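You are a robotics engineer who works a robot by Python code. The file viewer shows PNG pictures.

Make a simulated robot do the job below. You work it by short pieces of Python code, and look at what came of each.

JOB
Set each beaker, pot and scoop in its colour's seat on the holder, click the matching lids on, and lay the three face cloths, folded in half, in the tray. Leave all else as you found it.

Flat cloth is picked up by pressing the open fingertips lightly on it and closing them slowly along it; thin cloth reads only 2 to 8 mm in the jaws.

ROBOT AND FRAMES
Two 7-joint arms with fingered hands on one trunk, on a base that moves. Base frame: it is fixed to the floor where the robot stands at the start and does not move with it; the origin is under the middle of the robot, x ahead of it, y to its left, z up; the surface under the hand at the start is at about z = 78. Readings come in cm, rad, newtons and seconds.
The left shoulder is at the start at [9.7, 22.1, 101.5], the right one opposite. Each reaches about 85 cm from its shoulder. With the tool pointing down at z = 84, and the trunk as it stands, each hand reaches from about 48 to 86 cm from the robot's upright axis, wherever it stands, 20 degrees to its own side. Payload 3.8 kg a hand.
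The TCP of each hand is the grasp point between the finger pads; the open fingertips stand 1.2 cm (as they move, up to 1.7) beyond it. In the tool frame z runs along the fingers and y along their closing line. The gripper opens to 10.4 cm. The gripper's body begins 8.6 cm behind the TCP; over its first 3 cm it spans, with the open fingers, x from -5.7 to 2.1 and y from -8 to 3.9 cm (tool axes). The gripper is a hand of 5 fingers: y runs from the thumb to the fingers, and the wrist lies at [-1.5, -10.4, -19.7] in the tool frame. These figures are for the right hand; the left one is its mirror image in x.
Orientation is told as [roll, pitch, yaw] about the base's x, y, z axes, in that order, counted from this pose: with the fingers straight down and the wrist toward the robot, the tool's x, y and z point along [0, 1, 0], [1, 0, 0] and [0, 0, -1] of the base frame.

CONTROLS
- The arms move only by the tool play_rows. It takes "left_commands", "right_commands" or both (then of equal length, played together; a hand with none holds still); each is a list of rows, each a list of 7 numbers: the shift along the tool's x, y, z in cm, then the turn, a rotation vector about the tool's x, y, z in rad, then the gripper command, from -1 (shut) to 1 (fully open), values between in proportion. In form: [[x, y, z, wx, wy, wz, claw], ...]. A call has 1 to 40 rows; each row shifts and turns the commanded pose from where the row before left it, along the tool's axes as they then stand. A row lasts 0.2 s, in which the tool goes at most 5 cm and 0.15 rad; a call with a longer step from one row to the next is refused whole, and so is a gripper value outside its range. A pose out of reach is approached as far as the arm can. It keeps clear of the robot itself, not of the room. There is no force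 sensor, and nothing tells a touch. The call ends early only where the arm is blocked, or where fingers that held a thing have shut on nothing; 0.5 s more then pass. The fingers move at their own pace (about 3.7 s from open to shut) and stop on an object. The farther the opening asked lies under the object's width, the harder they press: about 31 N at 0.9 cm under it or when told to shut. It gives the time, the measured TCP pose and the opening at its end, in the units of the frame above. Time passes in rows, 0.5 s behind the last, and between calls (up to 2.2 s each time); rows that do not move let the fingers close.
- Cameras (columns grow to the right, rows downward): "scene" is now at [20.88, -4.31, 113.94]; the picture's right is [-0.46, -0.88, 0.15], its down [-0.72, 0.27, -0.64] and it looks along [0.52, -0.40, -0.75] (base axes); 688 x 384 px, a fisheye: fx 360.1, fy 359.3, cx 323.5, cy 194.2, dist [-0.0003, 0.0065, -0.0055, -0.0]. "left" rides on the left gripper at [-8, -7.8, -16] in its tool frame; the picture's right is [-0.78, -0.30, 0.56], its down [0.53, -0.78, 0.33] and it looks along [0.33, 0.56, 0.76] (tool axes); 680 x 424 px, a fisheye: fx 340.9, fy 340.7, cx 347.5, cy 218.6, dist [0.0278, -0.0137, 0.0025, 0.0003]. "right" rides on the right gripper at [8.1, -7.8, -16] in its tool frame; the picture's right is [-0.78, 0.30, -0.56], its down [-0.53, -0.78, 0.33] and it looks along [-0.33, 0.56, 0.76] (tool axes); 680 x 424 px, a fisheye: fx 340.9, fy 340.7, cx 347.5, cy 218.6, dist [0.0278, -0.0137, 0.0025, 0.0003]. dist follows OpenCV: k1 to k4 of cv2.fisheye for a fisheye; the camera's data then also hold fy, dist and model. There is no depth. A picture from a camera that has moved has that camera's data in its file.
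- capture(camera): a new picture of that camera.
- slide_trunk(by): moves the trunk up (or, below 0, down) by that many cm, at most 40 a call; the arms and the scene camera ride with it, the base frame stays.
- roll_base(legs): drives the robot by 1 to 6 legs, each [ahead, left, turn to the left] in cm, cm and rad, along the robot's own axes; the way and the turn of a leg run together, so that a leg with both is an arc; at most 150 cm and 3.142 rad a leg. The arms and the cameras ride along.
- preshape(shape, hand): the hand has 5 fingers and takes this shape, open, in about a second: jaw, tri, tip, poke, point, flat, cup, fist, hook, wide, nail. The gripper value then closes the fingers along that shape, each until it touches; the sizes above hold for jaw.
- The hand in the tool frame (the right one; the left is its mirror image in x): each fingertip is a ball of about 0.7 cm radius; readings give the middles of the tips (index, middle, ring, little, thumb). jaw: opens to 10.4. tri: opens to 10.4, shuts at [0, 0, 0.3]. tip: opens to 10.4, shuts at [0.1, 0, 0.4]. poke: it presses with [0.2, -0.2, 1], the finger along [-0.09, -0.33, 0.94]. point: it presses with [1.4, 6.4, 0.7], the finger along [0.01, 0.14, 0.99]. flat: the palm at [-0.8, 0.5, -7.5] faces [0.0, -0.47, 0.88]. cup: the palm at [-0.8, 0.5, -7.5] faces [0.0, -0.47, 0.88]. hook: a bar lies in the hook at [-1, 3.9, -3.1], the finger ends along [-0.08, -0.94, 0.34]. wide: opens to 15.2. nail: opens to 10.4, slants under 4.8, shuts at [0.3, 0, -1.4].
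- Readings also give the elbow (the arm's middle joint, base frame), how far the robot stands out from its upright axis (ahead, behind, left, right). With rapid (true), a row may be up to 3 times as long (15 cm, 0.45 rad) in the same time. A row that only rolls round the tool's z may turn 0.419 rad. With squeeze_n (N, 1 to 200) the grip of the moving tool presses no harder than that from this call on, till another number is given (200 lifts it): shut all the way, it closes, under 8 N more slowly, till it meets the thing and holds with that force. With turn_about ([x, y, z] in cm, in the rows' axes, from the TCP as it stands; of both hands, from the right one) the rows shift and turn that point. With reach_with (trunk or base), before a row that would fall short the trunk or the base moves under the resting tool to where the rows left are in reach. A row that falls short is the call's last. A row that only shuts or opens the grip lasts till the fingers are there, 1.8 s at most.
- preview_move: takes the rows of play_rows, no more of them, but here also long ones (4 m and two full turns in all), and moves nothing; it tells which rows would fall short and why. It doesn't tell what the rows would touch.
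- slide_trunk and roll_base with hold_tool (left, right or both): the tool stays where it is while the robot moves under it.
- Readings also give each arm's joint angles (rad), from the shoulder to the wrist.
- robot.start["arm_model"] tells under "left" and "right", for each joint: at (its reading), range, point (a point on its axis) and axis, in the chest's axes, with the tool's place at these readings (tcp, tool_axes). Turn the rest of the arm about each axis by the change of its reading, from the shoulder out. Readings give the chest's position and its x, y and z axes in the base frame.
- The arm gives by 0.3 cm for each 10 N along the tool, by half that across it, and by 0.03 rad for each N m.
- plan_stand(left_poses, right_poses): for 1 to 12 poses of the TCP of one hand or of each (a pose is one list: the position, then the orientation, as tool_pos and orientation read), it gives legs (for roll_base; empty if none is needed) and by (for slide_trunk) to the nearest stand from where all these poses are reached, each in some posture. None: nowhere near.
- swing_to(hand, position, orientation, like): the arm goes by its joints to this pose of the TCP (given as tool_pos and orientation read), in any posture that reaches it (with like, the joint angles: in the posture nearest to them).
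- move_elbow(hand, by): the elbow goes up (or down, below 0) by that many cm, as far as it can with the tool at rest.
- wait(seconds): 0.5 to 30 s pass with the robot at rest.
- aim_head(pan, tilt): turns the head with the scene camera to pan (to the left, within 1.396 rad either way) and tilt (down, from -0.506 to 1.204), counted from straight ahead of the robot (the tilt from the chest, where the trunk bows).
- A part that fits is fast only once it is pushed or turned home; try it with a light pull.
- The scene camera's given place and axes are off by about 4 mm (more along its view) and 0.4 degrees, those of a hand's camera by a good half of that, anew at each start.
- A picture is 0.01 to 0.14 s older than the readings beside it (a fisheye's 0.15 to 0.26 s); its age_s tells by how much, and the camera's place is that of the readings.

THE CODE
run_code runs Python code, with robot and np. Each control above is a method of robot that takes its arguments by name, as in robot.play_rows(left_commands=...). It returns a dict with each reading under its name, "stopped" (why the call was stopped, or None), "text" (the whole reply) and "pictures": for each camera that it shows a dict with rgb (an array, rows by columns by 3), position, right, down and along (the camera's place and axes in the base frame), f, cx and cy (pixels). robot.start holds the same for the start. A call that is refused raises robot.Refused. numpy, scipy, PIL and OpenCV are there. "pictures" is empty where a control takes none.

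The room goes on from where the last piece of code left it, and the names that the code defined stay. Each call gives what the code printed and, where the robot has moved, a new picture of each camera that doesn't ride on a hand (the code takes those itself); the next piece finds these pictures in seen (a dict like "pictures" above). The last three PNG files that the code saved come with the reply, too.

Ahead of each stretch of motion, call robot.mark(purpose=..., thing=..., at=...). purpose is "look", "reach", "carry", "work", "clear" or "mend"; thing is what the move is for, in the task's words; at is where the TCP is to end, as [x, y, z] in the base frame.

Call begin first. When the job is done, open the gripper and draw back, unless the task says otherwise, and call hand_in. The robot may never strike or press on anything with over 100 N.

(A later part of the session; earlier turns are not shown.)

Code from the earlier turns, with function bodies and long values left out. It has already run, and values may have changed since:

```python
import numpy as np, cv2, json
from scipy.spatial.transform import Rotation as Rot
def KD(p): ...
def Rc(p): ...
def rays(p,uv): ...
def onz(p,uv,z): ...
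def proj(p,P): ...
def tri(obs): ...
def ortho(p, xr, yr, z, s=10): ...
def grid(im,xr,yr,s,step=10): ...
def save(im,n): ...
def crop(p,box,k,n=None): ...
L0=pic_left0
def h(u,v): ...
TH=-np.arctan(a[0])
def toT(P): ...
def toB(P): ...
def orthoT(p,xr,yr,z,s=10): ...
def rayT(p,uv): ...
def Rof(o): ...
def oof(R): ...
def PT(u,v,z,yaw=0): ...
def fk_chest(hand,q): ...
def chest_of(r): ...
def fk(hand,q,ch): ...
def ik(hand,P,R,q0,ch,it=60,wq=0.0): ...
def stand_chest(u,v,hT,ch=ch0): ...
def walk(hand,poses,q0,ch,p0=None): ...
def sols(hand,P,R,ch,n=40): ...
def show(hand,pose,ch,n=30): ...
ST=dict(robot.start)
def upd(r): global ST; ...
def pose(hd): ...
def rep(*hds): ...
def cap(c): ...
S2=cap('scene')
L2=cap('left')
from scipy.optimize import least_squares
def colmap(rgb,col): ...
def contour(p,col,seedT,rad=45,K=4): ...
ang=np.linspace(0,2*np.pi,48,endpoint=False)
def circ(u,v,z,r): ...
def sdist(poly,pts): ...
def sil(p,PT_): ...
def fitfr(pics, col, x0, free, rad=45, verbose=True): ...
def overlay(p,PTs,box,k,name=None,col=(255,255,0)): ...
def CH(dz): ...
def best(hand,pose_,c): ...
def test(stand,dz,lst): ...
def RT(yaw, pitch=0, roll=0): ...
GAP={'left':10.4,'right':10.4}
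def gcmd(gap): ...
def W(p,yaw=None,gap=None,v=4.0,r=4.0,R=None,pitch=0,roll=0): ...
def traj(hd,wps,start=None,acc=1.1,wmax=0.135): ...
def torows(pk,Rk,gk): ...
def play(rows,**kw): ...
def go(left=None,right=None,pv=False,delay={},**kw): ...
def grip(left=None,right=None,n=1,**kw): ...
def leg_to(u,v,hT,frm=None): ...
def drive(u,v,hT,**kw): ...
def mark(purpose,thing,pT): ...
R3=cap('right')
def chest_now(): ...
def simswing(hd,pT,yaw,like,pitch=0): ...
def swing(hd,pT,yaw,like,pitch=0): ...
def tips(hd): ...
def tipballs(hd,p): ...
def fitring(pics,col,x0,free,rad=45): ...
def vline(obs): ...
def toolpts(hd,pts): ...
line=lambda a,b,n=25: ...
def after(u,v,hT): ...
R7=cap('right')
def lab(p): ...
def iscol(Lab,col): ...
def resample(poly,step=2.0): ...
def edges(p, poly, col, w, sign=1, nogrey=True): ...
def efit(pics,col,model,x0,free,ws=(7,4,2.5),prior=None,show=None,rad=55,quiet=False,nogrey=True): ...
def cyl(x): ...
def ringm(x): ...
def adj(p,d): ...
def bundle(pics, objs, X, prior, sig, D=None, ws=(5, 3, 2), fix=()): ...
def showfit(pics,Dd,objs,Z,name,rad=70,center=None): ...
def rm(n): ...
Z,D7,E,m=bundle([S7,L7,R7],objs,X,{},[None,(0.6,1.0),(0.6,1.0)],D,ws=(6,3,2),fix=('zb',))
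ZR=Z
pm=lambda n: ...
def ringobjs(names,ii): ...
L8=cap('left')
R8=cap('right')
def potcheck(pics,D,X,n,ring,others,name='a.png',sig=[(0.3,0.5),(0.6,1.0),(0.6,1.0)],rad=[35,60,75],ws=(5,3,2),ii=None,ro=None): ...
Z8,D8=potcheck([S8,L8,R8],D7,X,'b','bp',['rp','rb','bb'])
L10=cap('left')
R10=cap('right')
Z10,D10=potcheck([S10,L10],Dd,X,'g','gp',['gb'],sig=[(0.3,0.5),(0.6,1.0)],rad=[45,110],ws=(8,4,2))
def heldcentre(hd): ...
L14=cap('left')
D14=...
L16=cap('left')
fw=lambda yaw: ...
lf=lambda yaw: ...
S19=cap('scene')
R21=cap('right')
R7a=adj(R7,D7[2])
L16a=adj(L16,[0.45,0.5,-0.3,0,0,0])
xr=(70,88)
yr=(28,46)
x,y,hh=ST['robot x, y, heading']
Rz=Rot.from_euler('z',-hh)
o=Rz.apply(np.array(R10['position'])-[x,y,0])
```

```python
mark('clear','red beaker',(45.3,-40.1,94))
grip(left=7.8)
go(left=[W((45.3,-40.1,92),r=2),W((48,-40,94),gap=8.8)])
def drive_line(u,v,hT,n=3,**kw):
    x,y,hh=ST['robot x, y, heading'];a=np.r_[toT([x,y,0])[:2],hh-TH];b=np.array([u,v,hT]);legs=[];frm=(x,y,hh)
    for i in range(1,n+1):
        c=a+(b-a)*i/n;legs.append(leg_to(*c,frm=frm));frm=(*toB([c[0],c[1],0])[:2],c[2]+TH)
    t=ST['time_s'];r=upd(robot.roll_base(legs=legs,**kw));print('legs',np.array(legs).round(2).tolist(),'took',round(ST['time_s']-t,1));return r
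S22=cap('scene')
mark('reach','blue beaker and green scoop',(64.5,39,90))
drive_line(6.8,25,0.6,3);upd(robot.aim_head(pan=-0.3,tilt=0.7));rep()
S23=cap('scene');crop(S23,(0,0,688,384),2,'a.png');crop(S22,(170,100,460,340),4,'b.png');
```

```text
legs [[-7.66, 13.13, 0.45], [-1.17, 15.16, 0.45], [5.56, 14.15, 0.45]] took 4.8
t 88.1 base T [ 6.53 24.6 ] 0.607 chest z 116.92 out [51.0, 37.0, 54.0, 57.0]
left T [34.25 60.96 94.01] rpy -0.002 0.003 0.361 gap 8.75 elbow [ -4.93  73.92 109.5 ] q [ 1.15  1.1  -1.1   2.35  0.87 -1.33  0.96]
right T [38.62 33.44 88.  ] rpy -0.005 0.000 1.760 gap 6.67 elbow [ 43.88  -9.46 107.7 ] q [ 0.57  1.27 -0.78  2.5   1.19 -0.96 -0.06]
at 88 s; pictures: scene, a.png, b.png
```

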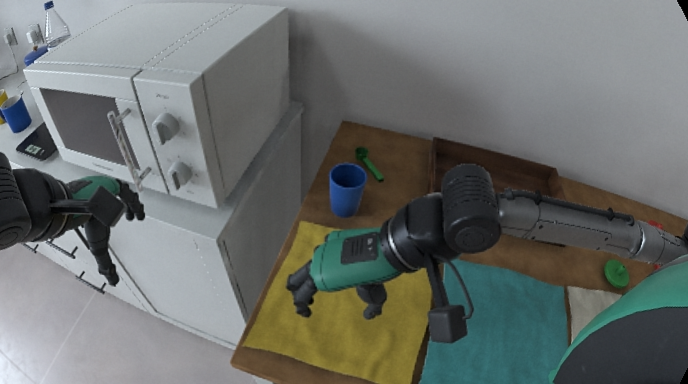

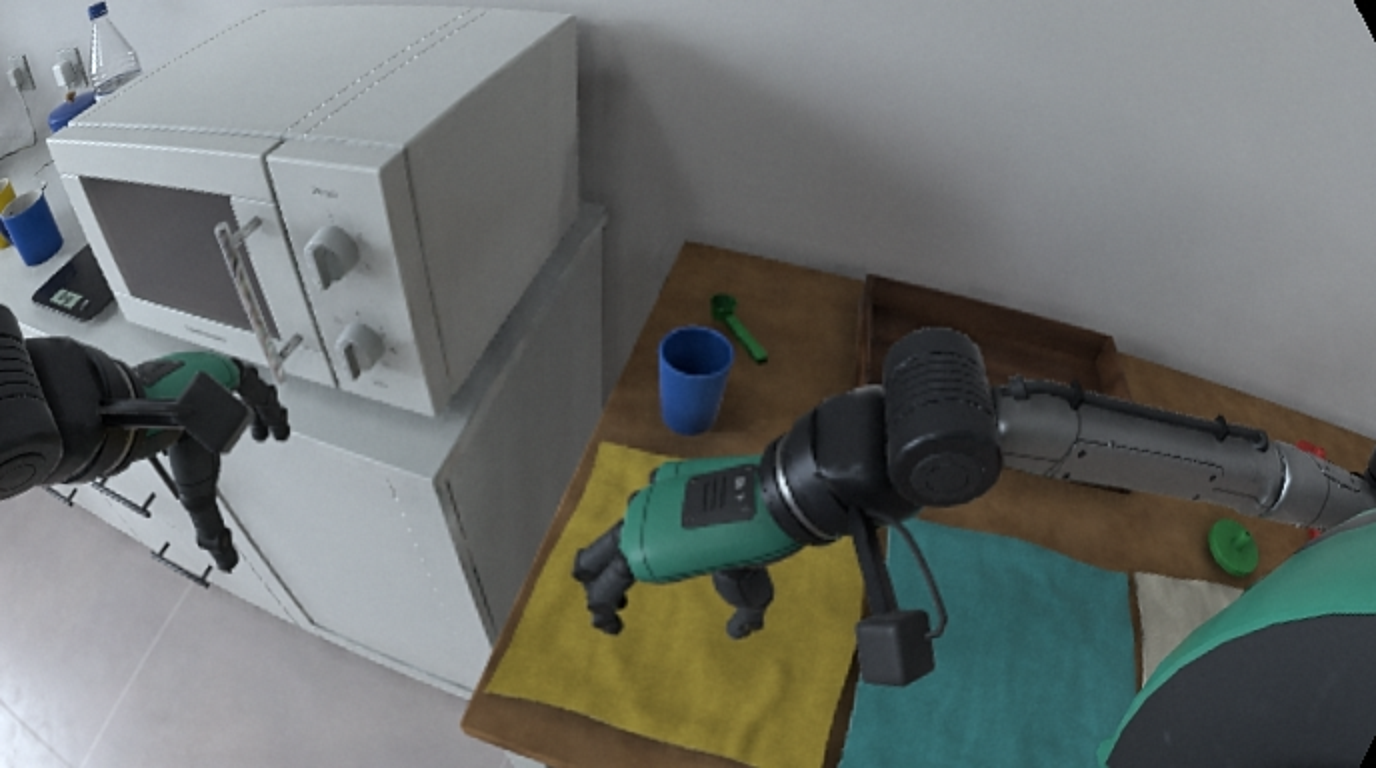

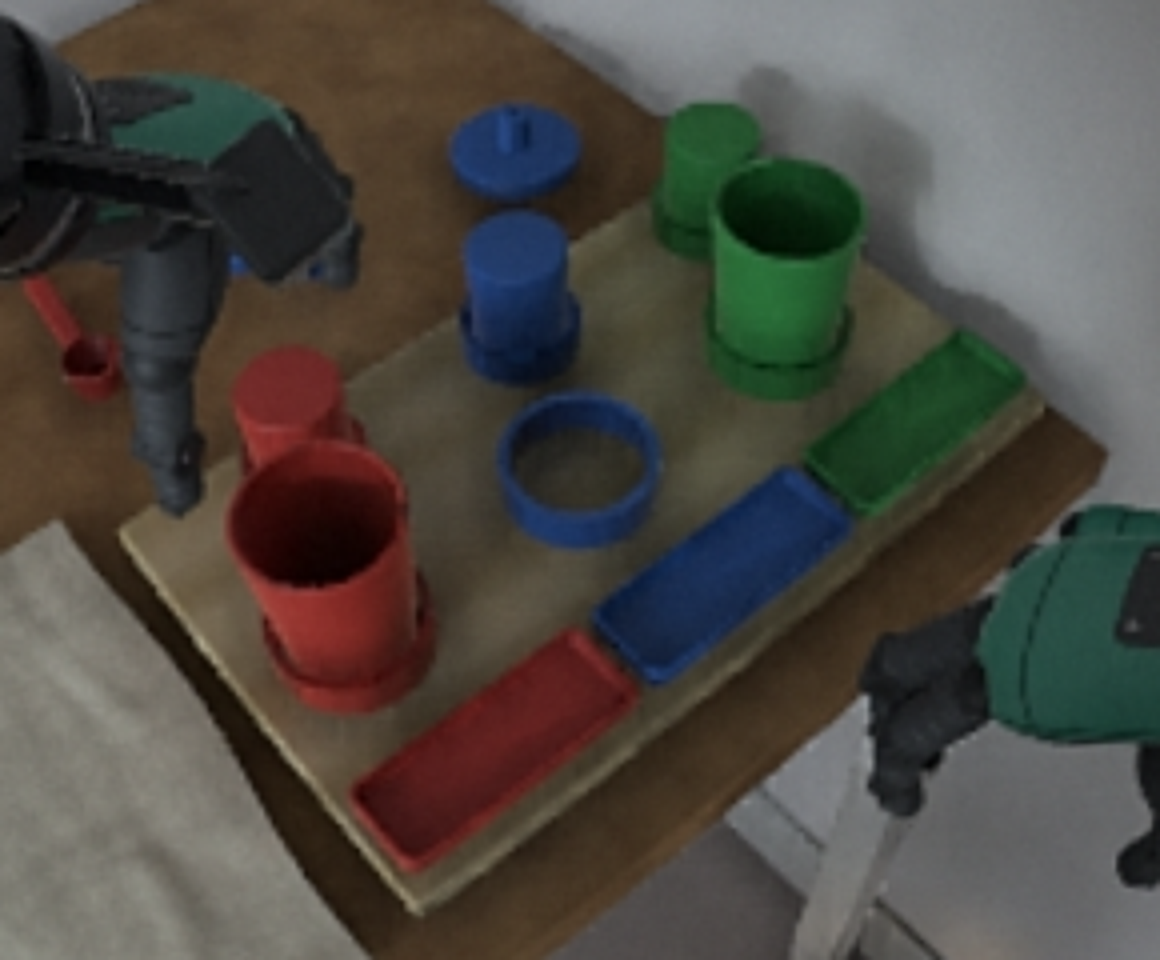

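```python
bb_=efit([S23],'blue',cyl,[64.5,39,78,8.4,2.52,3.28],[0,1],ws=(10,5,3))
mark('reach','blue beaker',(bb_[0]-0.3,bb_[1]-0.3,85.2))
wl=[W((48,46,93),0.2,r=8),W((bb_[0]-0.3,bb_[1]-0.3,90),0.05)];wr=[W((60,14,90),0.4,5.2)]
def pvboth(wl,wr,dl=0,dr=0):
    rows={hd:[[0,0,0,0,0,0,gcmd(GAP[hd])]]*d+torows(*traj(hd,w)) for hd,w,d in (('left',wl,dl),('right',wr,dr))}
    n=max(map(len,rows.values()));rows={k+'_commands':(v+[[0,0,0,0,0,0,v[-1][6]]]*(n-len(v)))[:40] for k,v in rows.items()}
    t=robot.preview_move(**rows)['text'];print(n,[l for l in t.split('\n') if 'fingertips' not in l]);return 'every row' in t
if pvboth(wl,wr):
    go(left=wl,right=wr);rep()
    L24=cap('left')
    x=efit([L24],'blue',cyl,[bb_[0]-0.3,bb_[1]-0.3,78.3,8.4,2.52,3.28],[0,1],ws=(12,6,3))
    x=efit([L24],'blue',cyl,x,[0,1,2],ws=(4,3),show='a.png',rad=90)
    crop(L24,(0,0,680,424),2,'b.png')
```

```text
blue [64.21 38.7  78.    8.4   2.52  3.28] n [70] med 0.51
14 ['right hand would fall short: row 3 (row 3: joint 4 at its end (1 is at the shoulder); short by 2.0 cm and 0.087 rad; another posture of the arm reaches the last pose; with reach_with the robot looks for a place from which the rows are in reach)']
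at 88 s; pictures: scene
```

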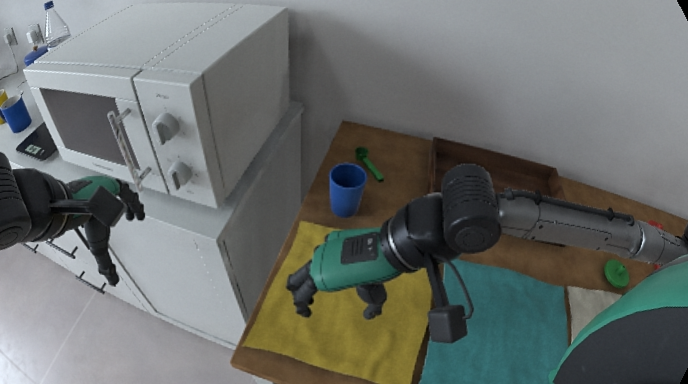

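```python
wr=[W((50,27,89),1.35,5.2,r=8),W((68,18,89),0.3)]
if pvboth(wl,wr,dl=2):
    go(left=wl,right=wr,delay={'left':2});rep()
    L24=cap('left')
    x=efit([L24],'blue',cyl,[bb_[0]-0.3,bb_[1]-0.3,78.3,8.4,2.52,3.28],[0,1],ws=(12,6,3))
    x=efit([L24],'blue',cyl,x,[0,1,2],ws=(4,3),show='a.png',rad=90)
    R24=cap('right');crop(R24,(0,0,680,424),2,'b.png')
```

```text
15 ['every row is in reach']
t 91.6 base T [ 6.53 24.6 ] 0.607 chest z 116.91 out [62.0, 37.0, 34.0, 58.0]
left T [63.85 38.37 89.93] rpy 0.000 0.002 0.051 gap 8.75 elbow [ 24.6   55.38 110.2 ] q [ 1.46 -0.15 -1.47  1.07  0.88 -1.08  0.75]
right T [68.   18.   88.97] rpy 0.002 0.004 0.301 gap 5.25 elbow [ 41.49 -13.49 117.02] q [ 0.58  1.62 -0.72  2.08  0.92 -0.93  1.05]
blue [64.27 38.34 78.3   8.4   2.52  3.28] n [100] med 0.49
blue [64.21 38.27 78.48  8.4   2.52  3.28] n [101] med 0.23
at 92 s; pictures: scene, a.png, b.png
```

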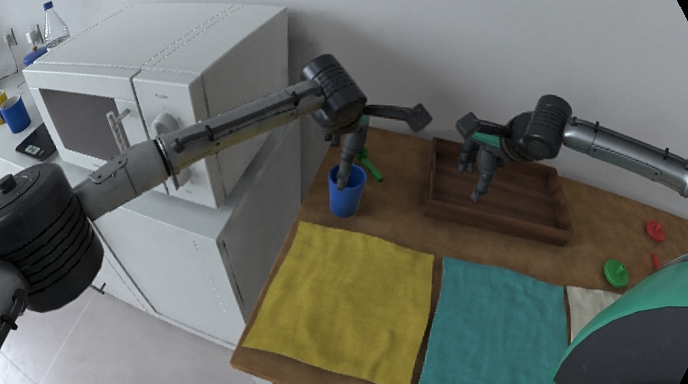

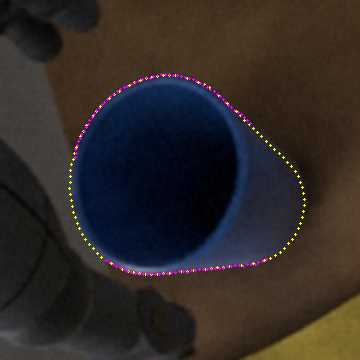

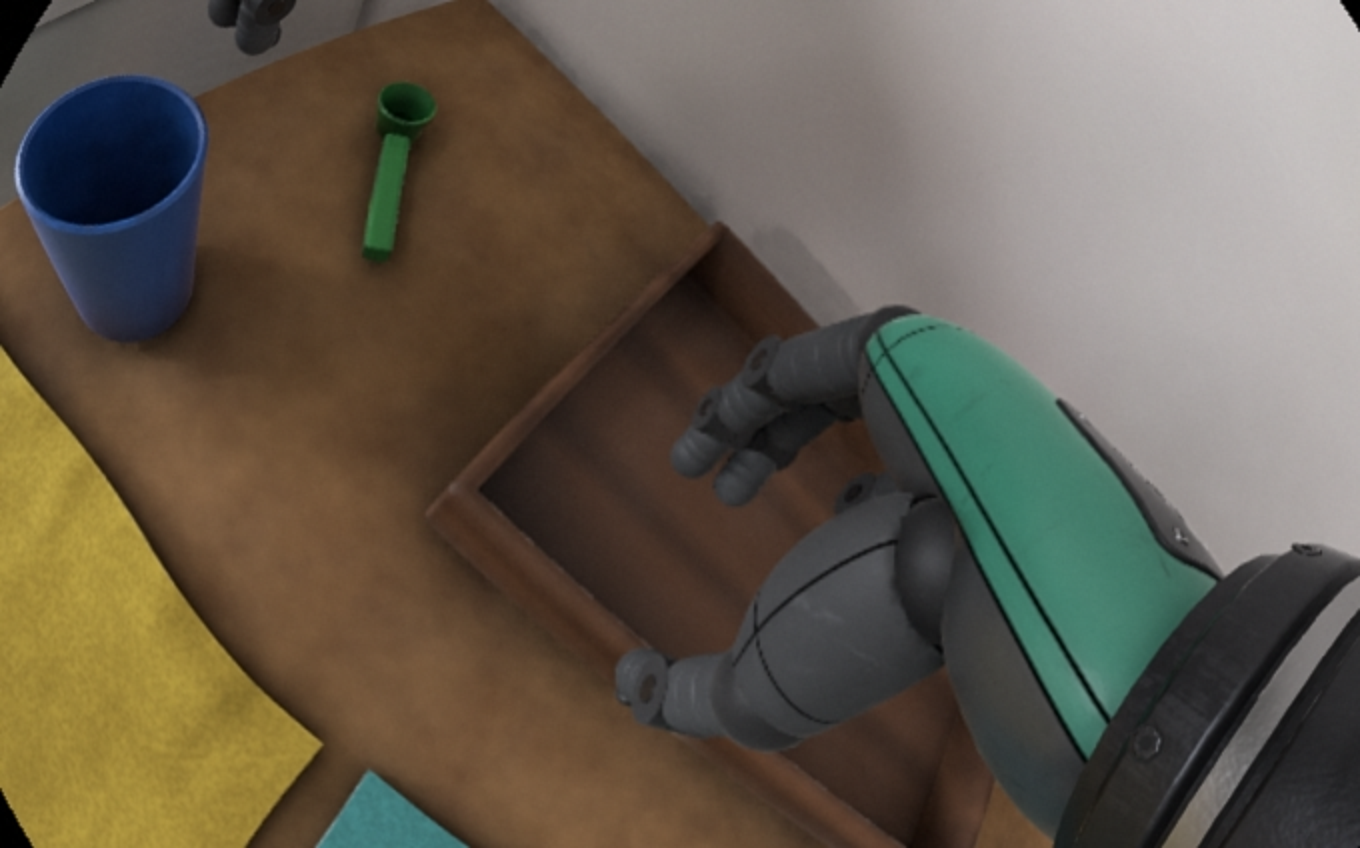

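```python
go(left=[W(np.array([64.24,38.3,85.2])+0.25*fw(0.05),v=1.8)])
grip(left=0,squeeze_n=8);rep('left');print(ST['left_fingertips'],heldcentre('left'))
assert 4.8<ST['left_finger_gap']<6.8
def bowlm(Z): return cyl([Z['su'],Z['sv'],Z['sz'],Z['sh'],Z['sr0'],Z['sr1'],Z.get('stu',0)*0.1,Z.get('stv',0)*0.1])
def handlem(Z):
    a=Z['sa']*0.1;R=Rot.from_rotvec([-Z.get('stv',0)*0.1,Z.get('stu',0)*0.1,0]).as_matrix()
    P=[fw(a)*l+lf(a)*w*Z['hw']/2+[0,0,z] for l in np.linspace(1.35,Z['hl'],6) for w in(-1,1) for z in(0,Z['hh'])]
    return np.array(P)@R.T+[Z['su'],Z['sv'],Z['sz']]
SC=dict(su=79.6,sv=39.4,sz=78.5,sh=2.0,sr0=1.15,sr1=1.45,sa=-23.6,hw=1.2,hh=0.9,hl=8.4)
def scoopfit(pics,col,X,free,D=None,ws=(8,5,3,2),name='a.png',rad=70,prior={},sig=None):
    ii=list(range(len(pics)));objs=[(col,bowlm,ii),(col,handlem,ii)]
    Z,Dd,E,m=bundle(pics,objs,X,prior,sig or [None]*len(pics),D,ws=ws,fix=[k for k in X if k not in free])
    print({k:round(float(Z[k]),2) for k in free},'med %.2f'%m,[[len(e) for e in Es] for Es in E])
    showfit(pics,Dd,objs,Z,name,rad=rad,center=np.array([Z['su'],Z['sv'],Z['sz']+1])+fw(Z['sa']*0.1)*3);return Z
Zs=scoopfit([R24],'green',SC,['su','sv','sa'],ws=(12,8,5,3))
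mark('reach','green scoop',(Zs['su'],Zs['sv'],79.8))
wl=[W((64.3,38.3,92),r=4),W((42,54,95),0.3,r=10),W((32.6,65.9,95),0.4)]
wr=[W((76,33,87.5),-0.3,r=6),W((Zs['su'],Zs['sv'],84),-0.6)]
if pvboth(wl,wr,dr=6):
    go(left=wl,right=wr,delay={'right':6});rep()
    R25=cap('right')
    Zs=scoopfit([R25],'green',Zs,['su','sv','sa'],name='b.png',rad=90)
    Zs2=scoopfit([R25],'green',Zs,['su','sv','sa','sh','sr0','sr1','hw','hh','hl'],name='c.png',ws=(3,2),rad=90)
```

```text
t 95.0 base T [ 6.53 24.6 ] 0.607 chest z 116.87 out [62.0, 37.0, 34.0, 58.0]
left T [64.62 38.32 85.22] rpy -0.002 0.000 0.052 gap 5.54 elbow [ 24.83  53.92 108.99] q [ 1.43 -0.2  -1.56  0.95  0.89 -0.96  0.76]
[[-0.91, 3.31, 0.5], [0.94, 3.42, 0.43], [2.31, -0.74, -6.09], [3.57, -0.8, -6.73], [-0.02, -3.76, 0.35]] (array([ 0.22, -0.14]), np.float64(3.6298105839708747))
{'su': 78.68, 'sv': 40.35, 'sa': -23.49} med 0.24 [[34], [75]]
16 ['every row is in reach']
t 98.7 base T [ 6.53 24.6 ] 0.607 chest z 116.83 out [72.0, 37.0, 56.0, 36.0]
left T [32.62 65.98 95.13] rpy 0.005 0.003 0.398 gap 5.51 elbow [ -8.59  74.18 114.6 ] q [ 1.49  1.27 -1.41  2.31  1.   -1.17  0.92]
right T [78.78 40.37 84.14] rpy 0.004 -0.001 -0.602 gap 5.25 elbow [ 47.87  19.92 105.19] q [ 1.23  0.27 -0.88  0.76  0.23 -1.56  1.54]
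{'su': 79.24, 'sv': 40.2, 'sa': -19.41} med 0.23 [[32], [0]]
{'su': 78.43, 'sv': 43.86, 'sa': -19.52, 'sh': 8.37, 'sr0': -0.0, 'sr1': 1.01, 'hw': 1.58, 'hh': 1.01, 'hl': 8.38} med 0.24 [[33], [6]]
at 99 s; pictures: scene, a.png, b.png, c.png
```

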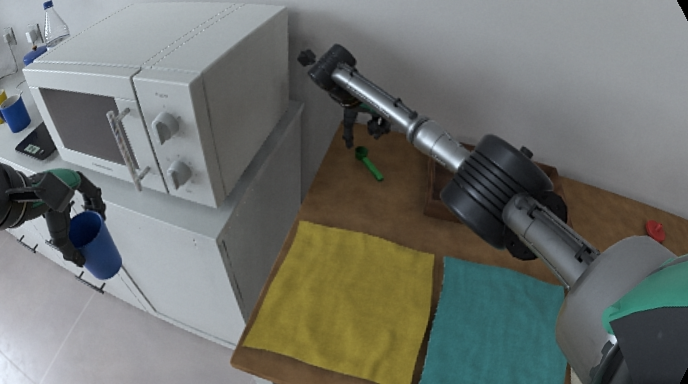

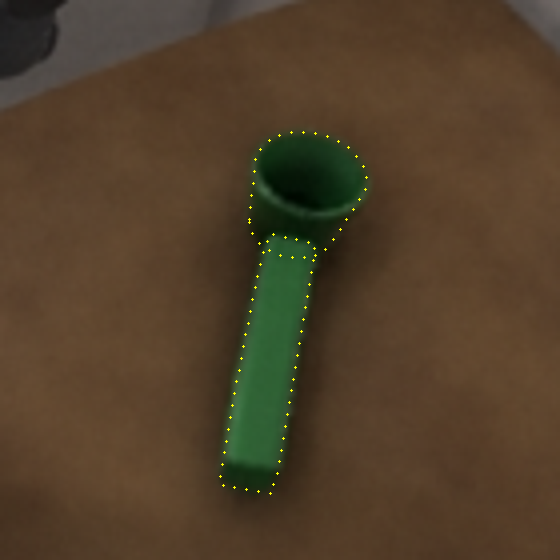

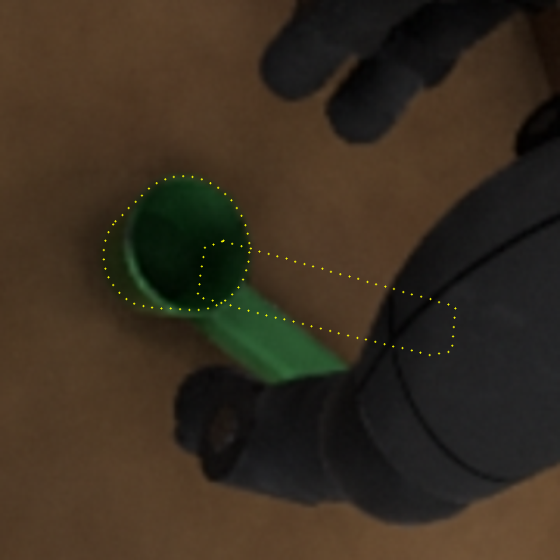

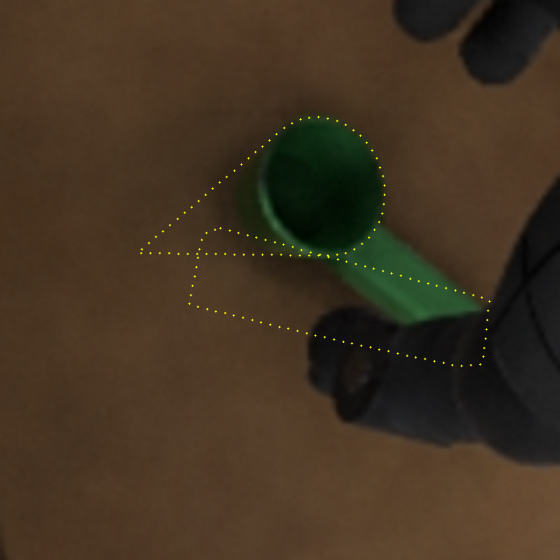

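```python
Zs=scoopfit([R25],'green',dict(SC,su=79.24,sv=40.2,sa=-23.5),['su','sv','sa'],name='a.png',ws=(3,2),rad=90)
Zs3=scoopfit([R24,R25],'green',Zs,['su','sv','sa','sz','sh','sr0','sr1','hw','hh','hl'],name='a.png',ws=(6,3,2),rad=80,sig=[(0.3,0.5),None],prior={'sr1':0.05,'sh':0.15,'sr0':0.1})
p8,R8_=R8['tool'];tt=toT(p8+np.array([[0.92,2.48,0.39],[-0.86,2.32,0.46],[0.03,-2.82,0.31]])@R8_.T)
def balls(cs,p,r=0.65):
    out=[]
    for c in cs:
        d=c-toT(np.array(p['position']));d/=np.linalg.norm(d);a=np.cross(d,[0,0,1.]);a/=np.linalg.norm(a);b=np.cross(d,a)
        out.append(c+r*(np.cos(ang[::2])[:,None]*a+np.sin(ang[::2])[:,None]*b))
    return out
La=adj(L8,D8[1]);ims=[]
for dz in (0,-0.4,-0.8):
    ims.append(overlay(La,balls(tt+[0.1,-0.35,dz],La),(425,30,535,130),5))
save(np.hstack(ims),'b.png')
S25=cap('scene')
overlay(S25,balls(tips('right')[[0,1,4]],S25),(320,100,410,190),9,'c.png');
scoopfit([S25],'green',dict(SC,sz=78),['su','sv','sa'],name='d.png',ws=(6,3,2),rad=30);
import os;os.remove('d.png')
```

```text
{'su': 79.24, 'sv': 40.2, 'sa': -23.58} med 0.22 [[32], [34]]
{'su': 79.17, 'sv': 40.31, 'sa': -23.53, 'sz': 78.7, 'sh': 1.98, 'sr0': 1.17, 'sr1': 1.48, 'hw': 1.23, 'hh': 0.93, 'hl': 8.43} med 0.22 [[35, 36], [77, 33]]
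{'su': 79.85, 'sv': 39.25, 'sa': -23.83} med 0.17 [[7], [33]]
at 99 s; pictures: a.png, b.png, c.png
```

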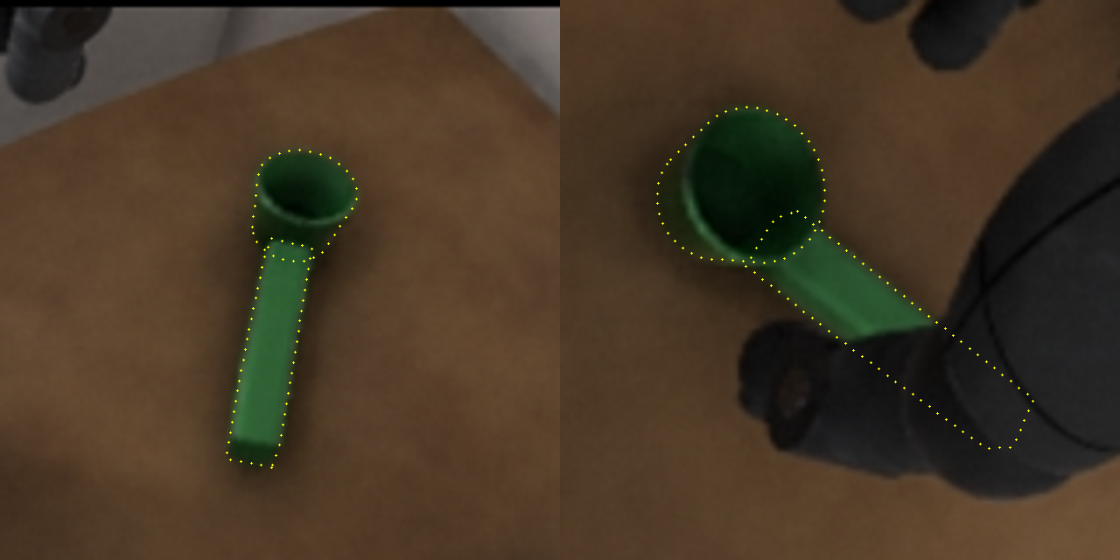

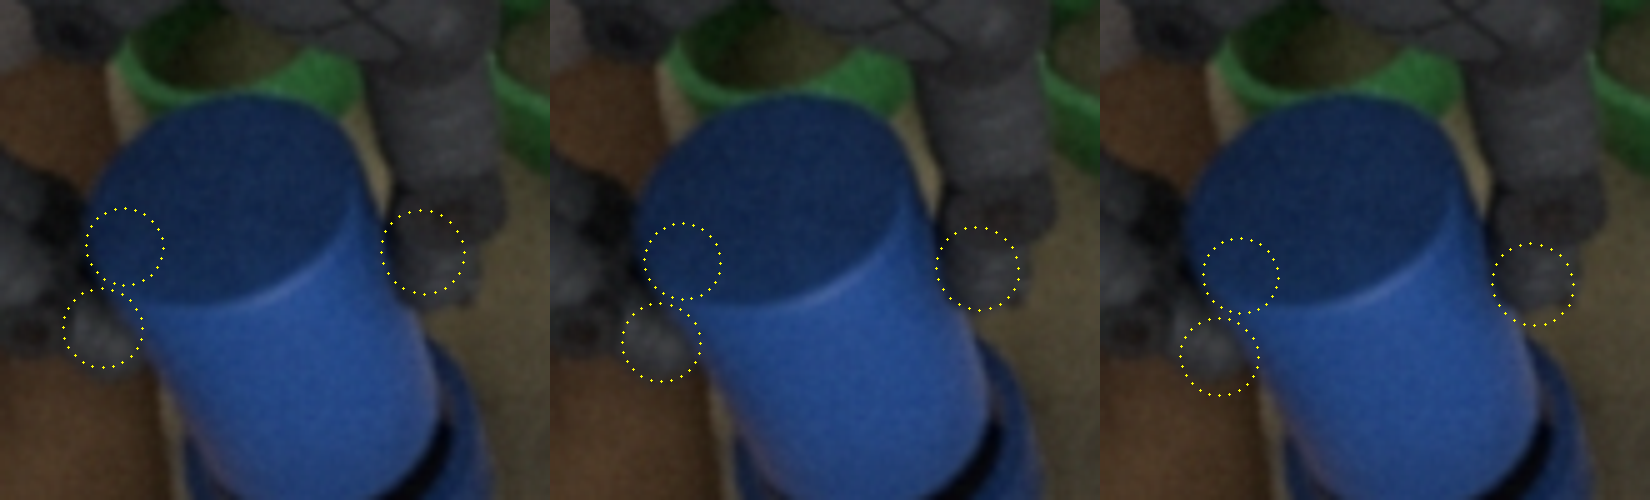

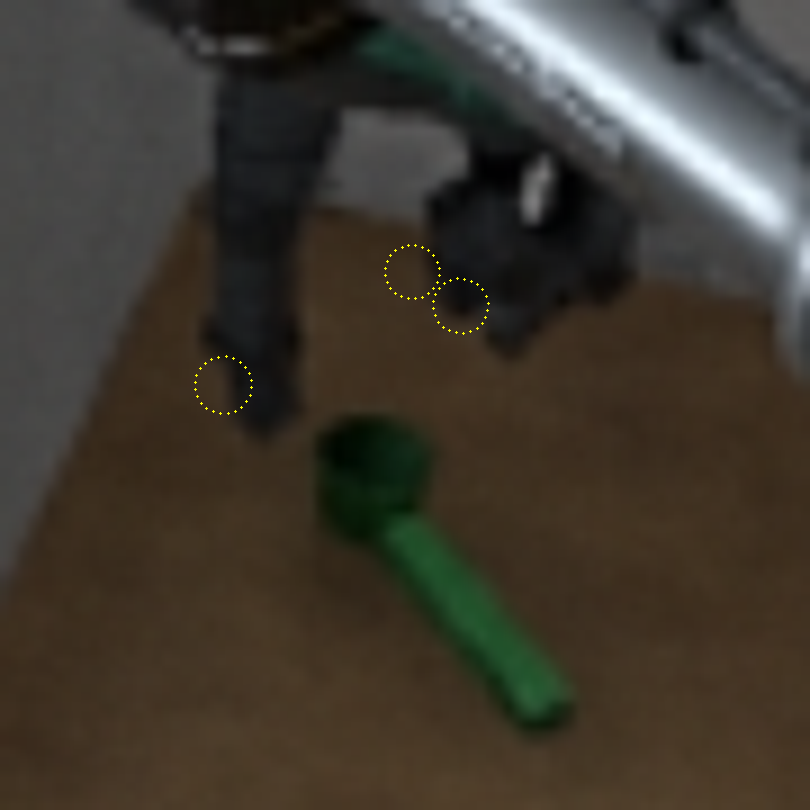

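```python
go(right=[W(np.array([79.22,40.25,83])+0.15*fw(-0.6),v=1.2,r=0.6),W(np.array([79.22,40.25,80.2])+0.15*fw(-0.6),v=1.2)]);rep('right')
grip(right=0,squeeze_n=5);rep('right');print(ST['right_fingertips'],heldcentre('right'))
R26=cap('right');S26=cap('scene')
save(np.hstack([crop(R26,(260,200,420,360),4),crop(S26,(320,110,400,190),8)]),'a.png')
```

```text
t 100.2 base T [ 6.53 24.6 ] 0.607 chest z 116.83 out [72.0, 37.0, 56.0, 37.0]
right T [79.28 40.11 80.08] rpy 0.002 -0.002 -0.600 gap 5.25 elbow [ 47.06  21.44 104.8 ] q [ 1.22  0.21 -0.89  0.6   0.2  -1.43  1.55]
t 102.1 base T [ 6.53 24.6 ] 0.607 chest z 116.83 out [72.0, 37.0, 56.0, 36.0]
right T [79.29 40.09 80.1 ] rpy 0.003 -0.002 -0.602 gap 2.18 elbow [ 47.09  21.34 104.8 ] q [ 1.22  0.21 -0.89  0.6   0.2  -1.44  1.55]
[[0.91, 1.78, 0.37], [-0.96, 1.77, 0.33], [-2.5, -0.71, -6.01], [-3.58, -0.84, -6.6], [0.0, -2.05, 0.2]] (array([-0.02, -0.02]), np.float64(2.026820580579789))
at 102 s; pictures: scene, a.png
```

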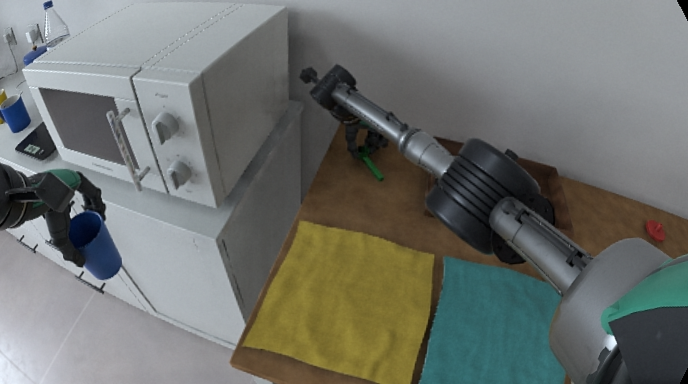

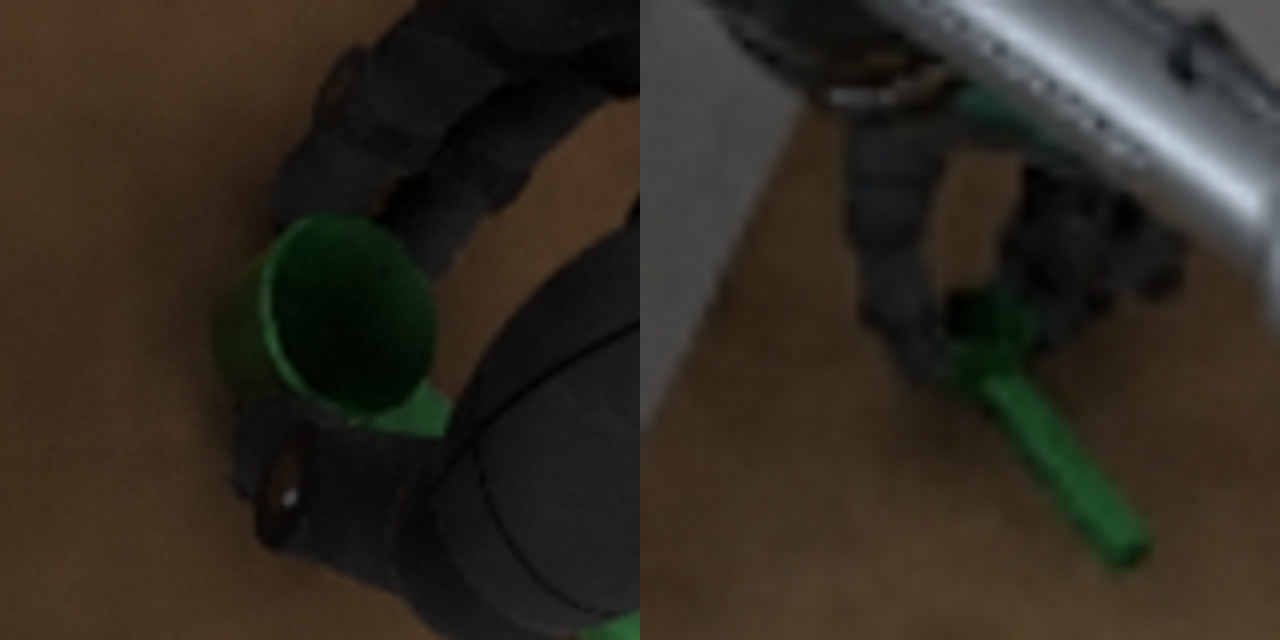

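```python
mark('carry','green scoop',(55,24,93))
w=[W((79,40,85),r=3),W((66,31,91),0.3,r=8),W((55,24,93),1.08)]
go(right=w,pv=True);go(right=w);rep();after(9,-12,-0.35)
S27=cap('scene');R27=cap('right');L27=cap('left')
crop(R27,(200,150,480,400),3,'a.png');
```

```text
right 17 every row is in reach
right fingertips at the last pose, as now bent (base frame): [[60.9, -0.3, 92.7], [62.0, -1.7, 92.7], [60.9, -4.5, 99.1], [61.5, -5.4, 99.7], [58.4, -3.2, 92.8]]
t 106.0 base T [ 6.53 24.6 ] 0.607 chest z 117.0 out [52.0, 37.0, 56.0, 58.0]
left T [32.59 65.96 95.13] rpy 0.005 0.003 0.398 gap 5.58 elbow [ -8.7   74.14 114.69] q [ 1.49  1.27 -1.41  2.31  1.   -1.17  0.92]
right T [54.97 24.06 92.99] rpy -0.004 0.003 1.081 gap 2.21 elbow [ 38.88 -14.75 122.31] q [ 0.62  1.82 -0.71  2.37  1.4  -0.65  0.29]
left_tool_pos [57.82 -9.46 95.13]
right_tool_pos [ 36.47 -51.9   92.99]
left_elbow [ 40.72  28.99 114.69]
right_elbow [ -4.52 -61.11 122.31]
at 106 s; pictures: scene, a.png
```

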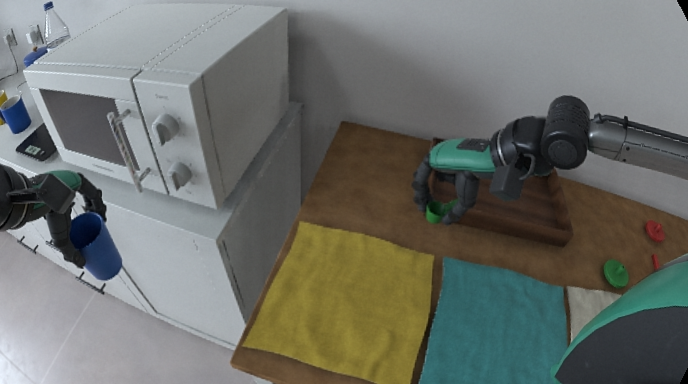

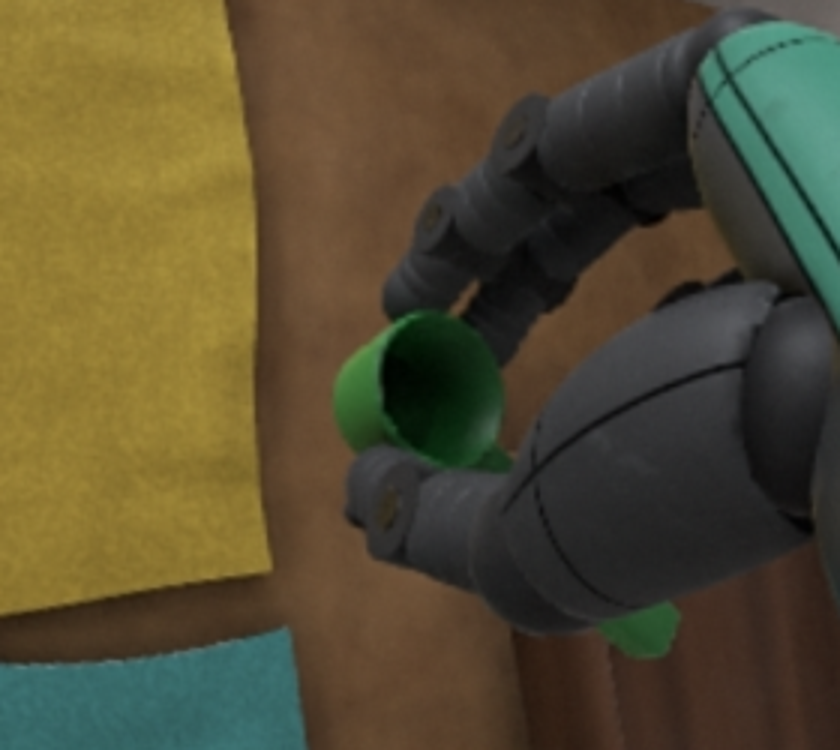

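```python
mark('carry','green scoop and blue beaker to the holder',(36.5,-52,93))
drive_line(8.7,-11.5,-0.35,3);upd(robot.aim_head(pan=-0.35,tilt=0.72));rep()
S28=cap('scene');R28=cap('right');L28=cap('left')
crop(S28,(0,0,688,384),2,'a.png');crop(R28,(0,0,680,424),2,'b.png');crop(L28,(0,0,680,424),2,'c.png');
```

```text
legs [[-4.57, -11.21, -0.32], [-0.83, -12.08, -0.32], [3.0, -11.73, -0.32]] took 3.9
t 110.9 base T [  8.38 -10.69] -0.347 chest z 117.0 out [52.0, 38.0, 56.0, 58.0]
left T [57.41 -8.44 95.12] rpy 0.002 -0.004 -0.560 gap 5.48 elbow [ 40.26  30.04 114.69] q [ 1.49  1.28 -1.41  2.32  0.99 -1.16  0.93]
right T [ 36.   -50.86  93.03] rpy -0.001 0.002 0.121 gap 2.24 elbow [ -5.01 -59.94 122.31] q [ 0.62  1.82 -0.71  2.37  1.41 -0.65  0.29]
at 111 s; pictures: scene, a.png, b.png, c.png
```

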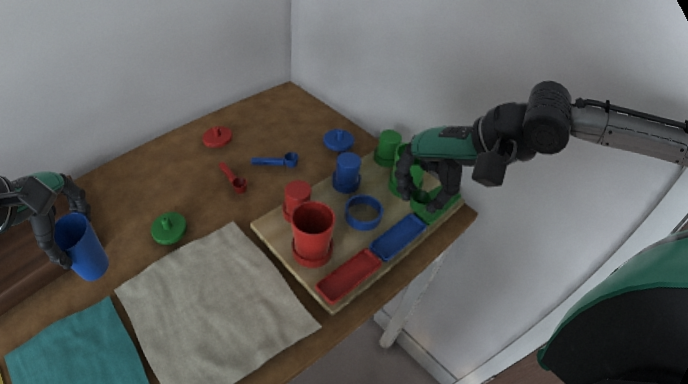

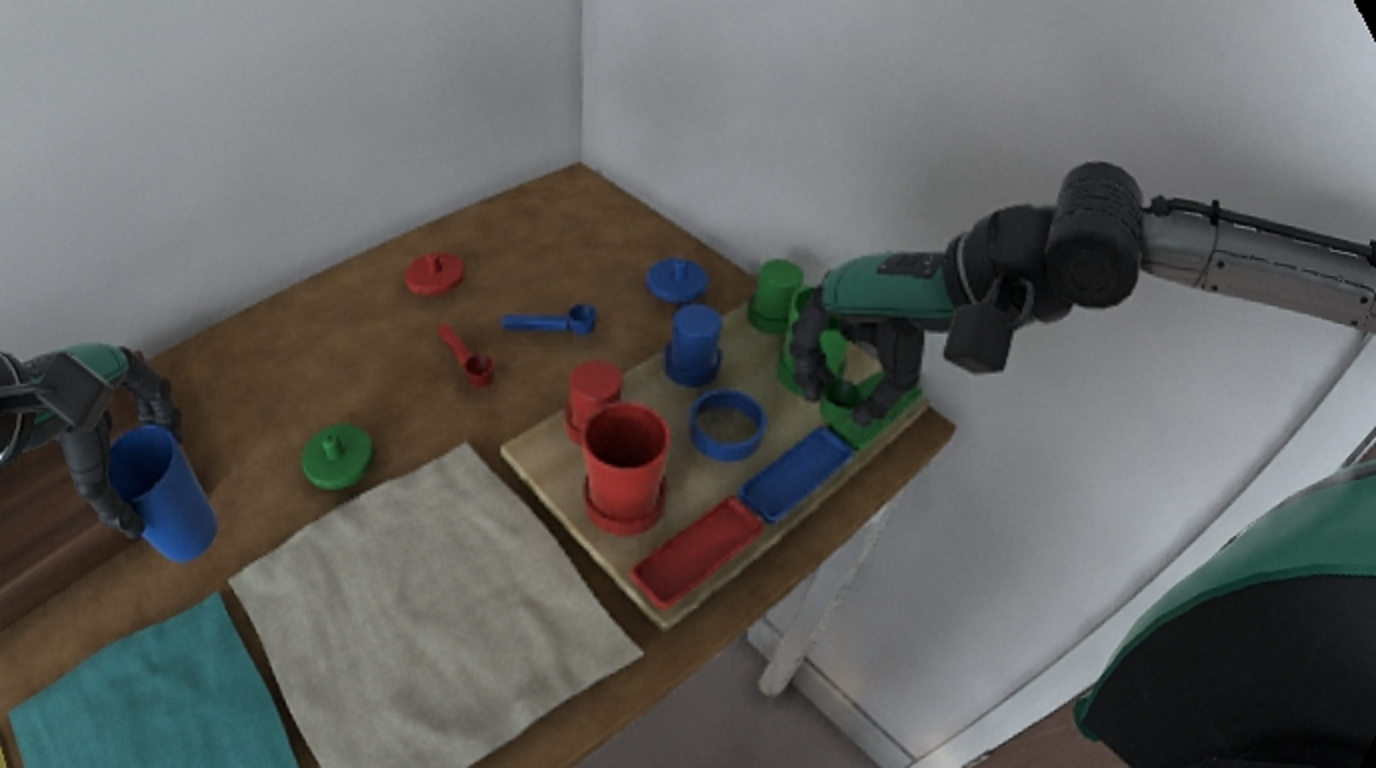

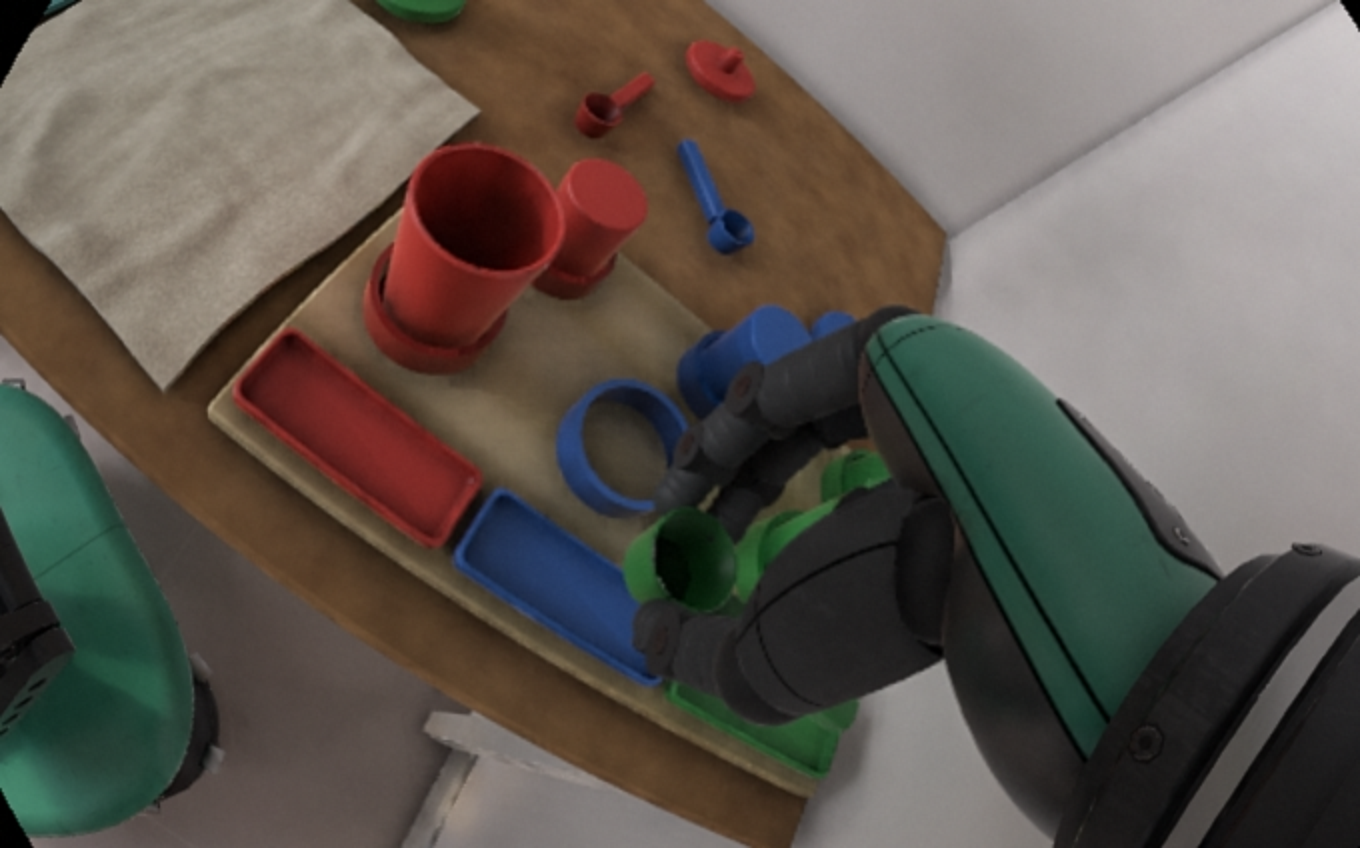

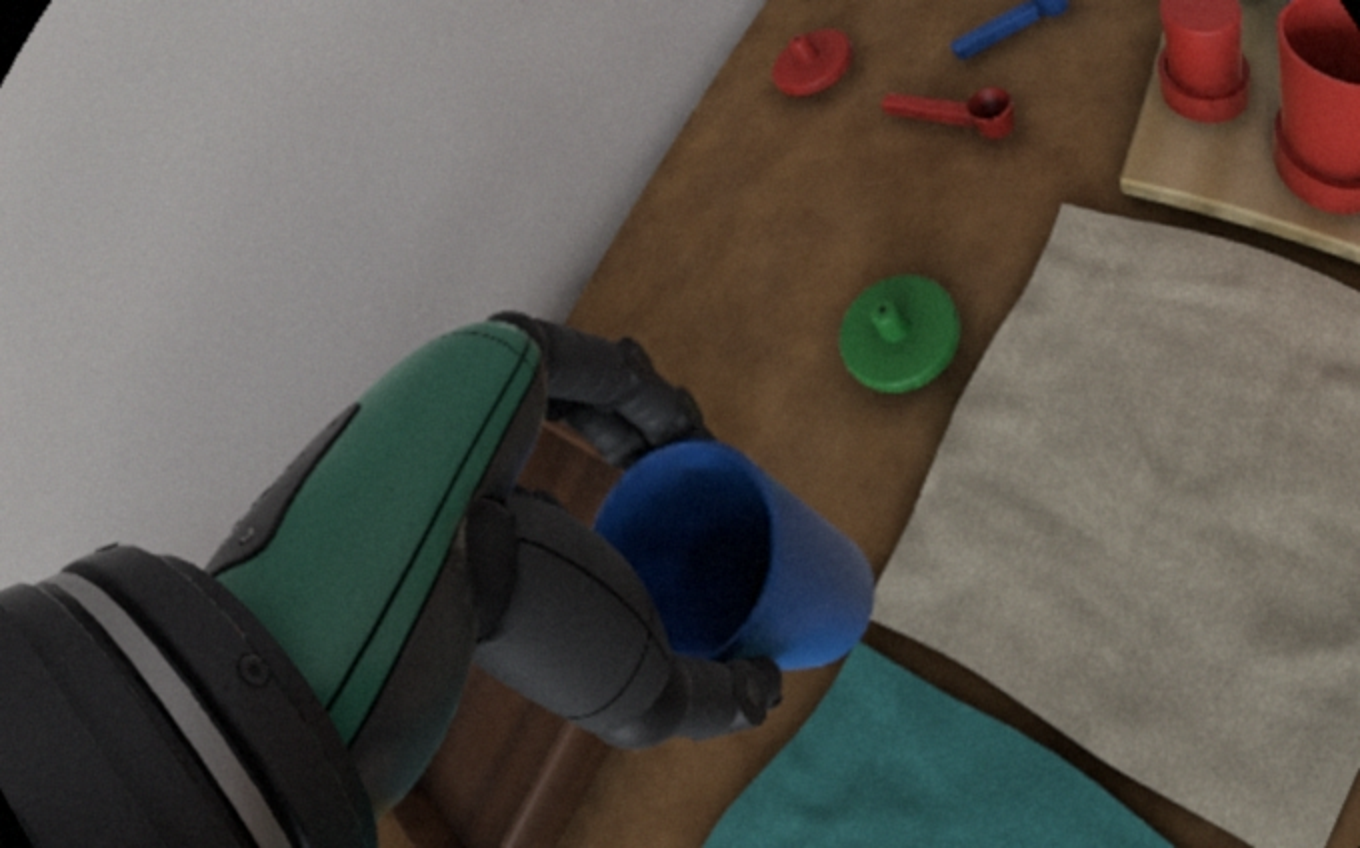

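```python
def troughm(n):
    def m(Z):
        a=Z['ta']*0.1;r=0.45;P=[]
        for su in(-1,1):
            for sv in(-1,1):
                c=np.array([su*(Z['tw']/2-r),sv*(Z['tl']/2-r),0])
                P+= [c+[su*r*np.cos(t),sv*r*np.sin(t),0] for t in np.linspace(0,np.pi/2,5)]
            P+=[np.array([su*Z['tw']/2,l,0]) for l in np.linspace(-4,4,7)]
        P=Rot.from_euler('z',a).apply(np.array(P))+[Z[n+'tu_'],Z[n+'tv_'],0]
        return np.vstack([P+[0,0,Z['zb']],P+[0,0,Z['zb']+Z['th']]])
    return m
XT=dict(ZR,ta=0.2,tw=4.2,tl=11.5,th=1.1,rtu_=37.6,rtv_=-40.6,btu_=37.85,btv_=-52.55,gtu_=38.1,gtv_=-64.5)
objs=[('red',troughm('r'),[0,1,2]),('blue',troughm('b'),[0,1,2]),('green',troughm('g'),[0,3])]
fr=['ta','tw','tl','th','rtu_','rtv_','btu_','btv_','gtu_','gtv_']
Z,Dd,E,m=bundle([S19,L14,R7,L10],objs,XT,{},[None]*4,np.array([D14[0],D14[1],D7[2],D10[1]]),ws=(7,4,2),fix=[k for k in XT if k not in fr])
print({k:round(float(Z[k]),2) for k in fr},m,[[len(e) for e in Es] for Es in E]);ZR.update(Z)
showfit([S19,R7,L10],Dd[[0,2,3]],[(c,m_,[0,1,2]) for c,m_,_ in objs],Z,'a.png',rad=[100,200,120],center=[38,-55,80])
# register the present pictures
ro=[('red',troughm('r'),[0,1]),('blue',troughm('b'),[0,1]),('blue',rm('bb'),[0,1]),('red',rm('rb'),[0,1]),('blue',rm('bp'),[0])]
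_,D28,E,m=bundle([S28,R28],ro,ZR,{},[(0.7,0.7),(0.8,1.0)],np.array([D14[0],D7[2]]),ws=(10,6,3,2),fix=list(ZR));print(D28,m)
showfit([S28,R28],D28,ro,ZR,'b.png',rad=[100,200],center=[42,-50,80])
p27=toT(R27['tool'][0]);y27=oof(R27['tool'][1])[2]-TH
Zh=dict(Zs3,su=p27[0],sv=p27[1],sz=p27[2]-1.45,sa=(y27+0.6-2.355)*10,stu=0.,stv=0.)
e=fw(Zh['sa']*0.1);Zh['stu'],Zh['stv']=e[0]*1.5,e[1]*1.5
Zh=scoopfit([R27],'green',Zh,['su','sv','sa','stu','stv','sz'],name='c.png',ws=(8,5,3,2),rad=90,prior={'sz':0.1});print(p27,y27)
```

```text
{'ta': 0.23, 'tw': 4.02, 'tl': 11.25, 'th': 1.35, 'rtu_': 37.8, 'rtv_': -40.89, 'btu_': 38.07, 'btv_': -52.79, 'gtu_': 38.23, 'gtv_': -64.81} 0.24214832827693666 [[97, 153, 151], [87, 180, 86], [62, 162]]
[[-0.07  0.15  0.49  0.04  0.17  0.64]
 [ 0.25 -0.44 -0.13  0.52  0.35 -2.41]] 0.22312799368947256
{'su': 54.84, 'sv': 24.06, 'sa': -7.21, 'stu': 0.27, 'stv': 0.26, 'sz': 91.57} med 0.21 [[48], [28]]
[54.97 24.06 92.99] 1.0807693272517196
at 111 s; pictures: a.png, b.png, c.png
```

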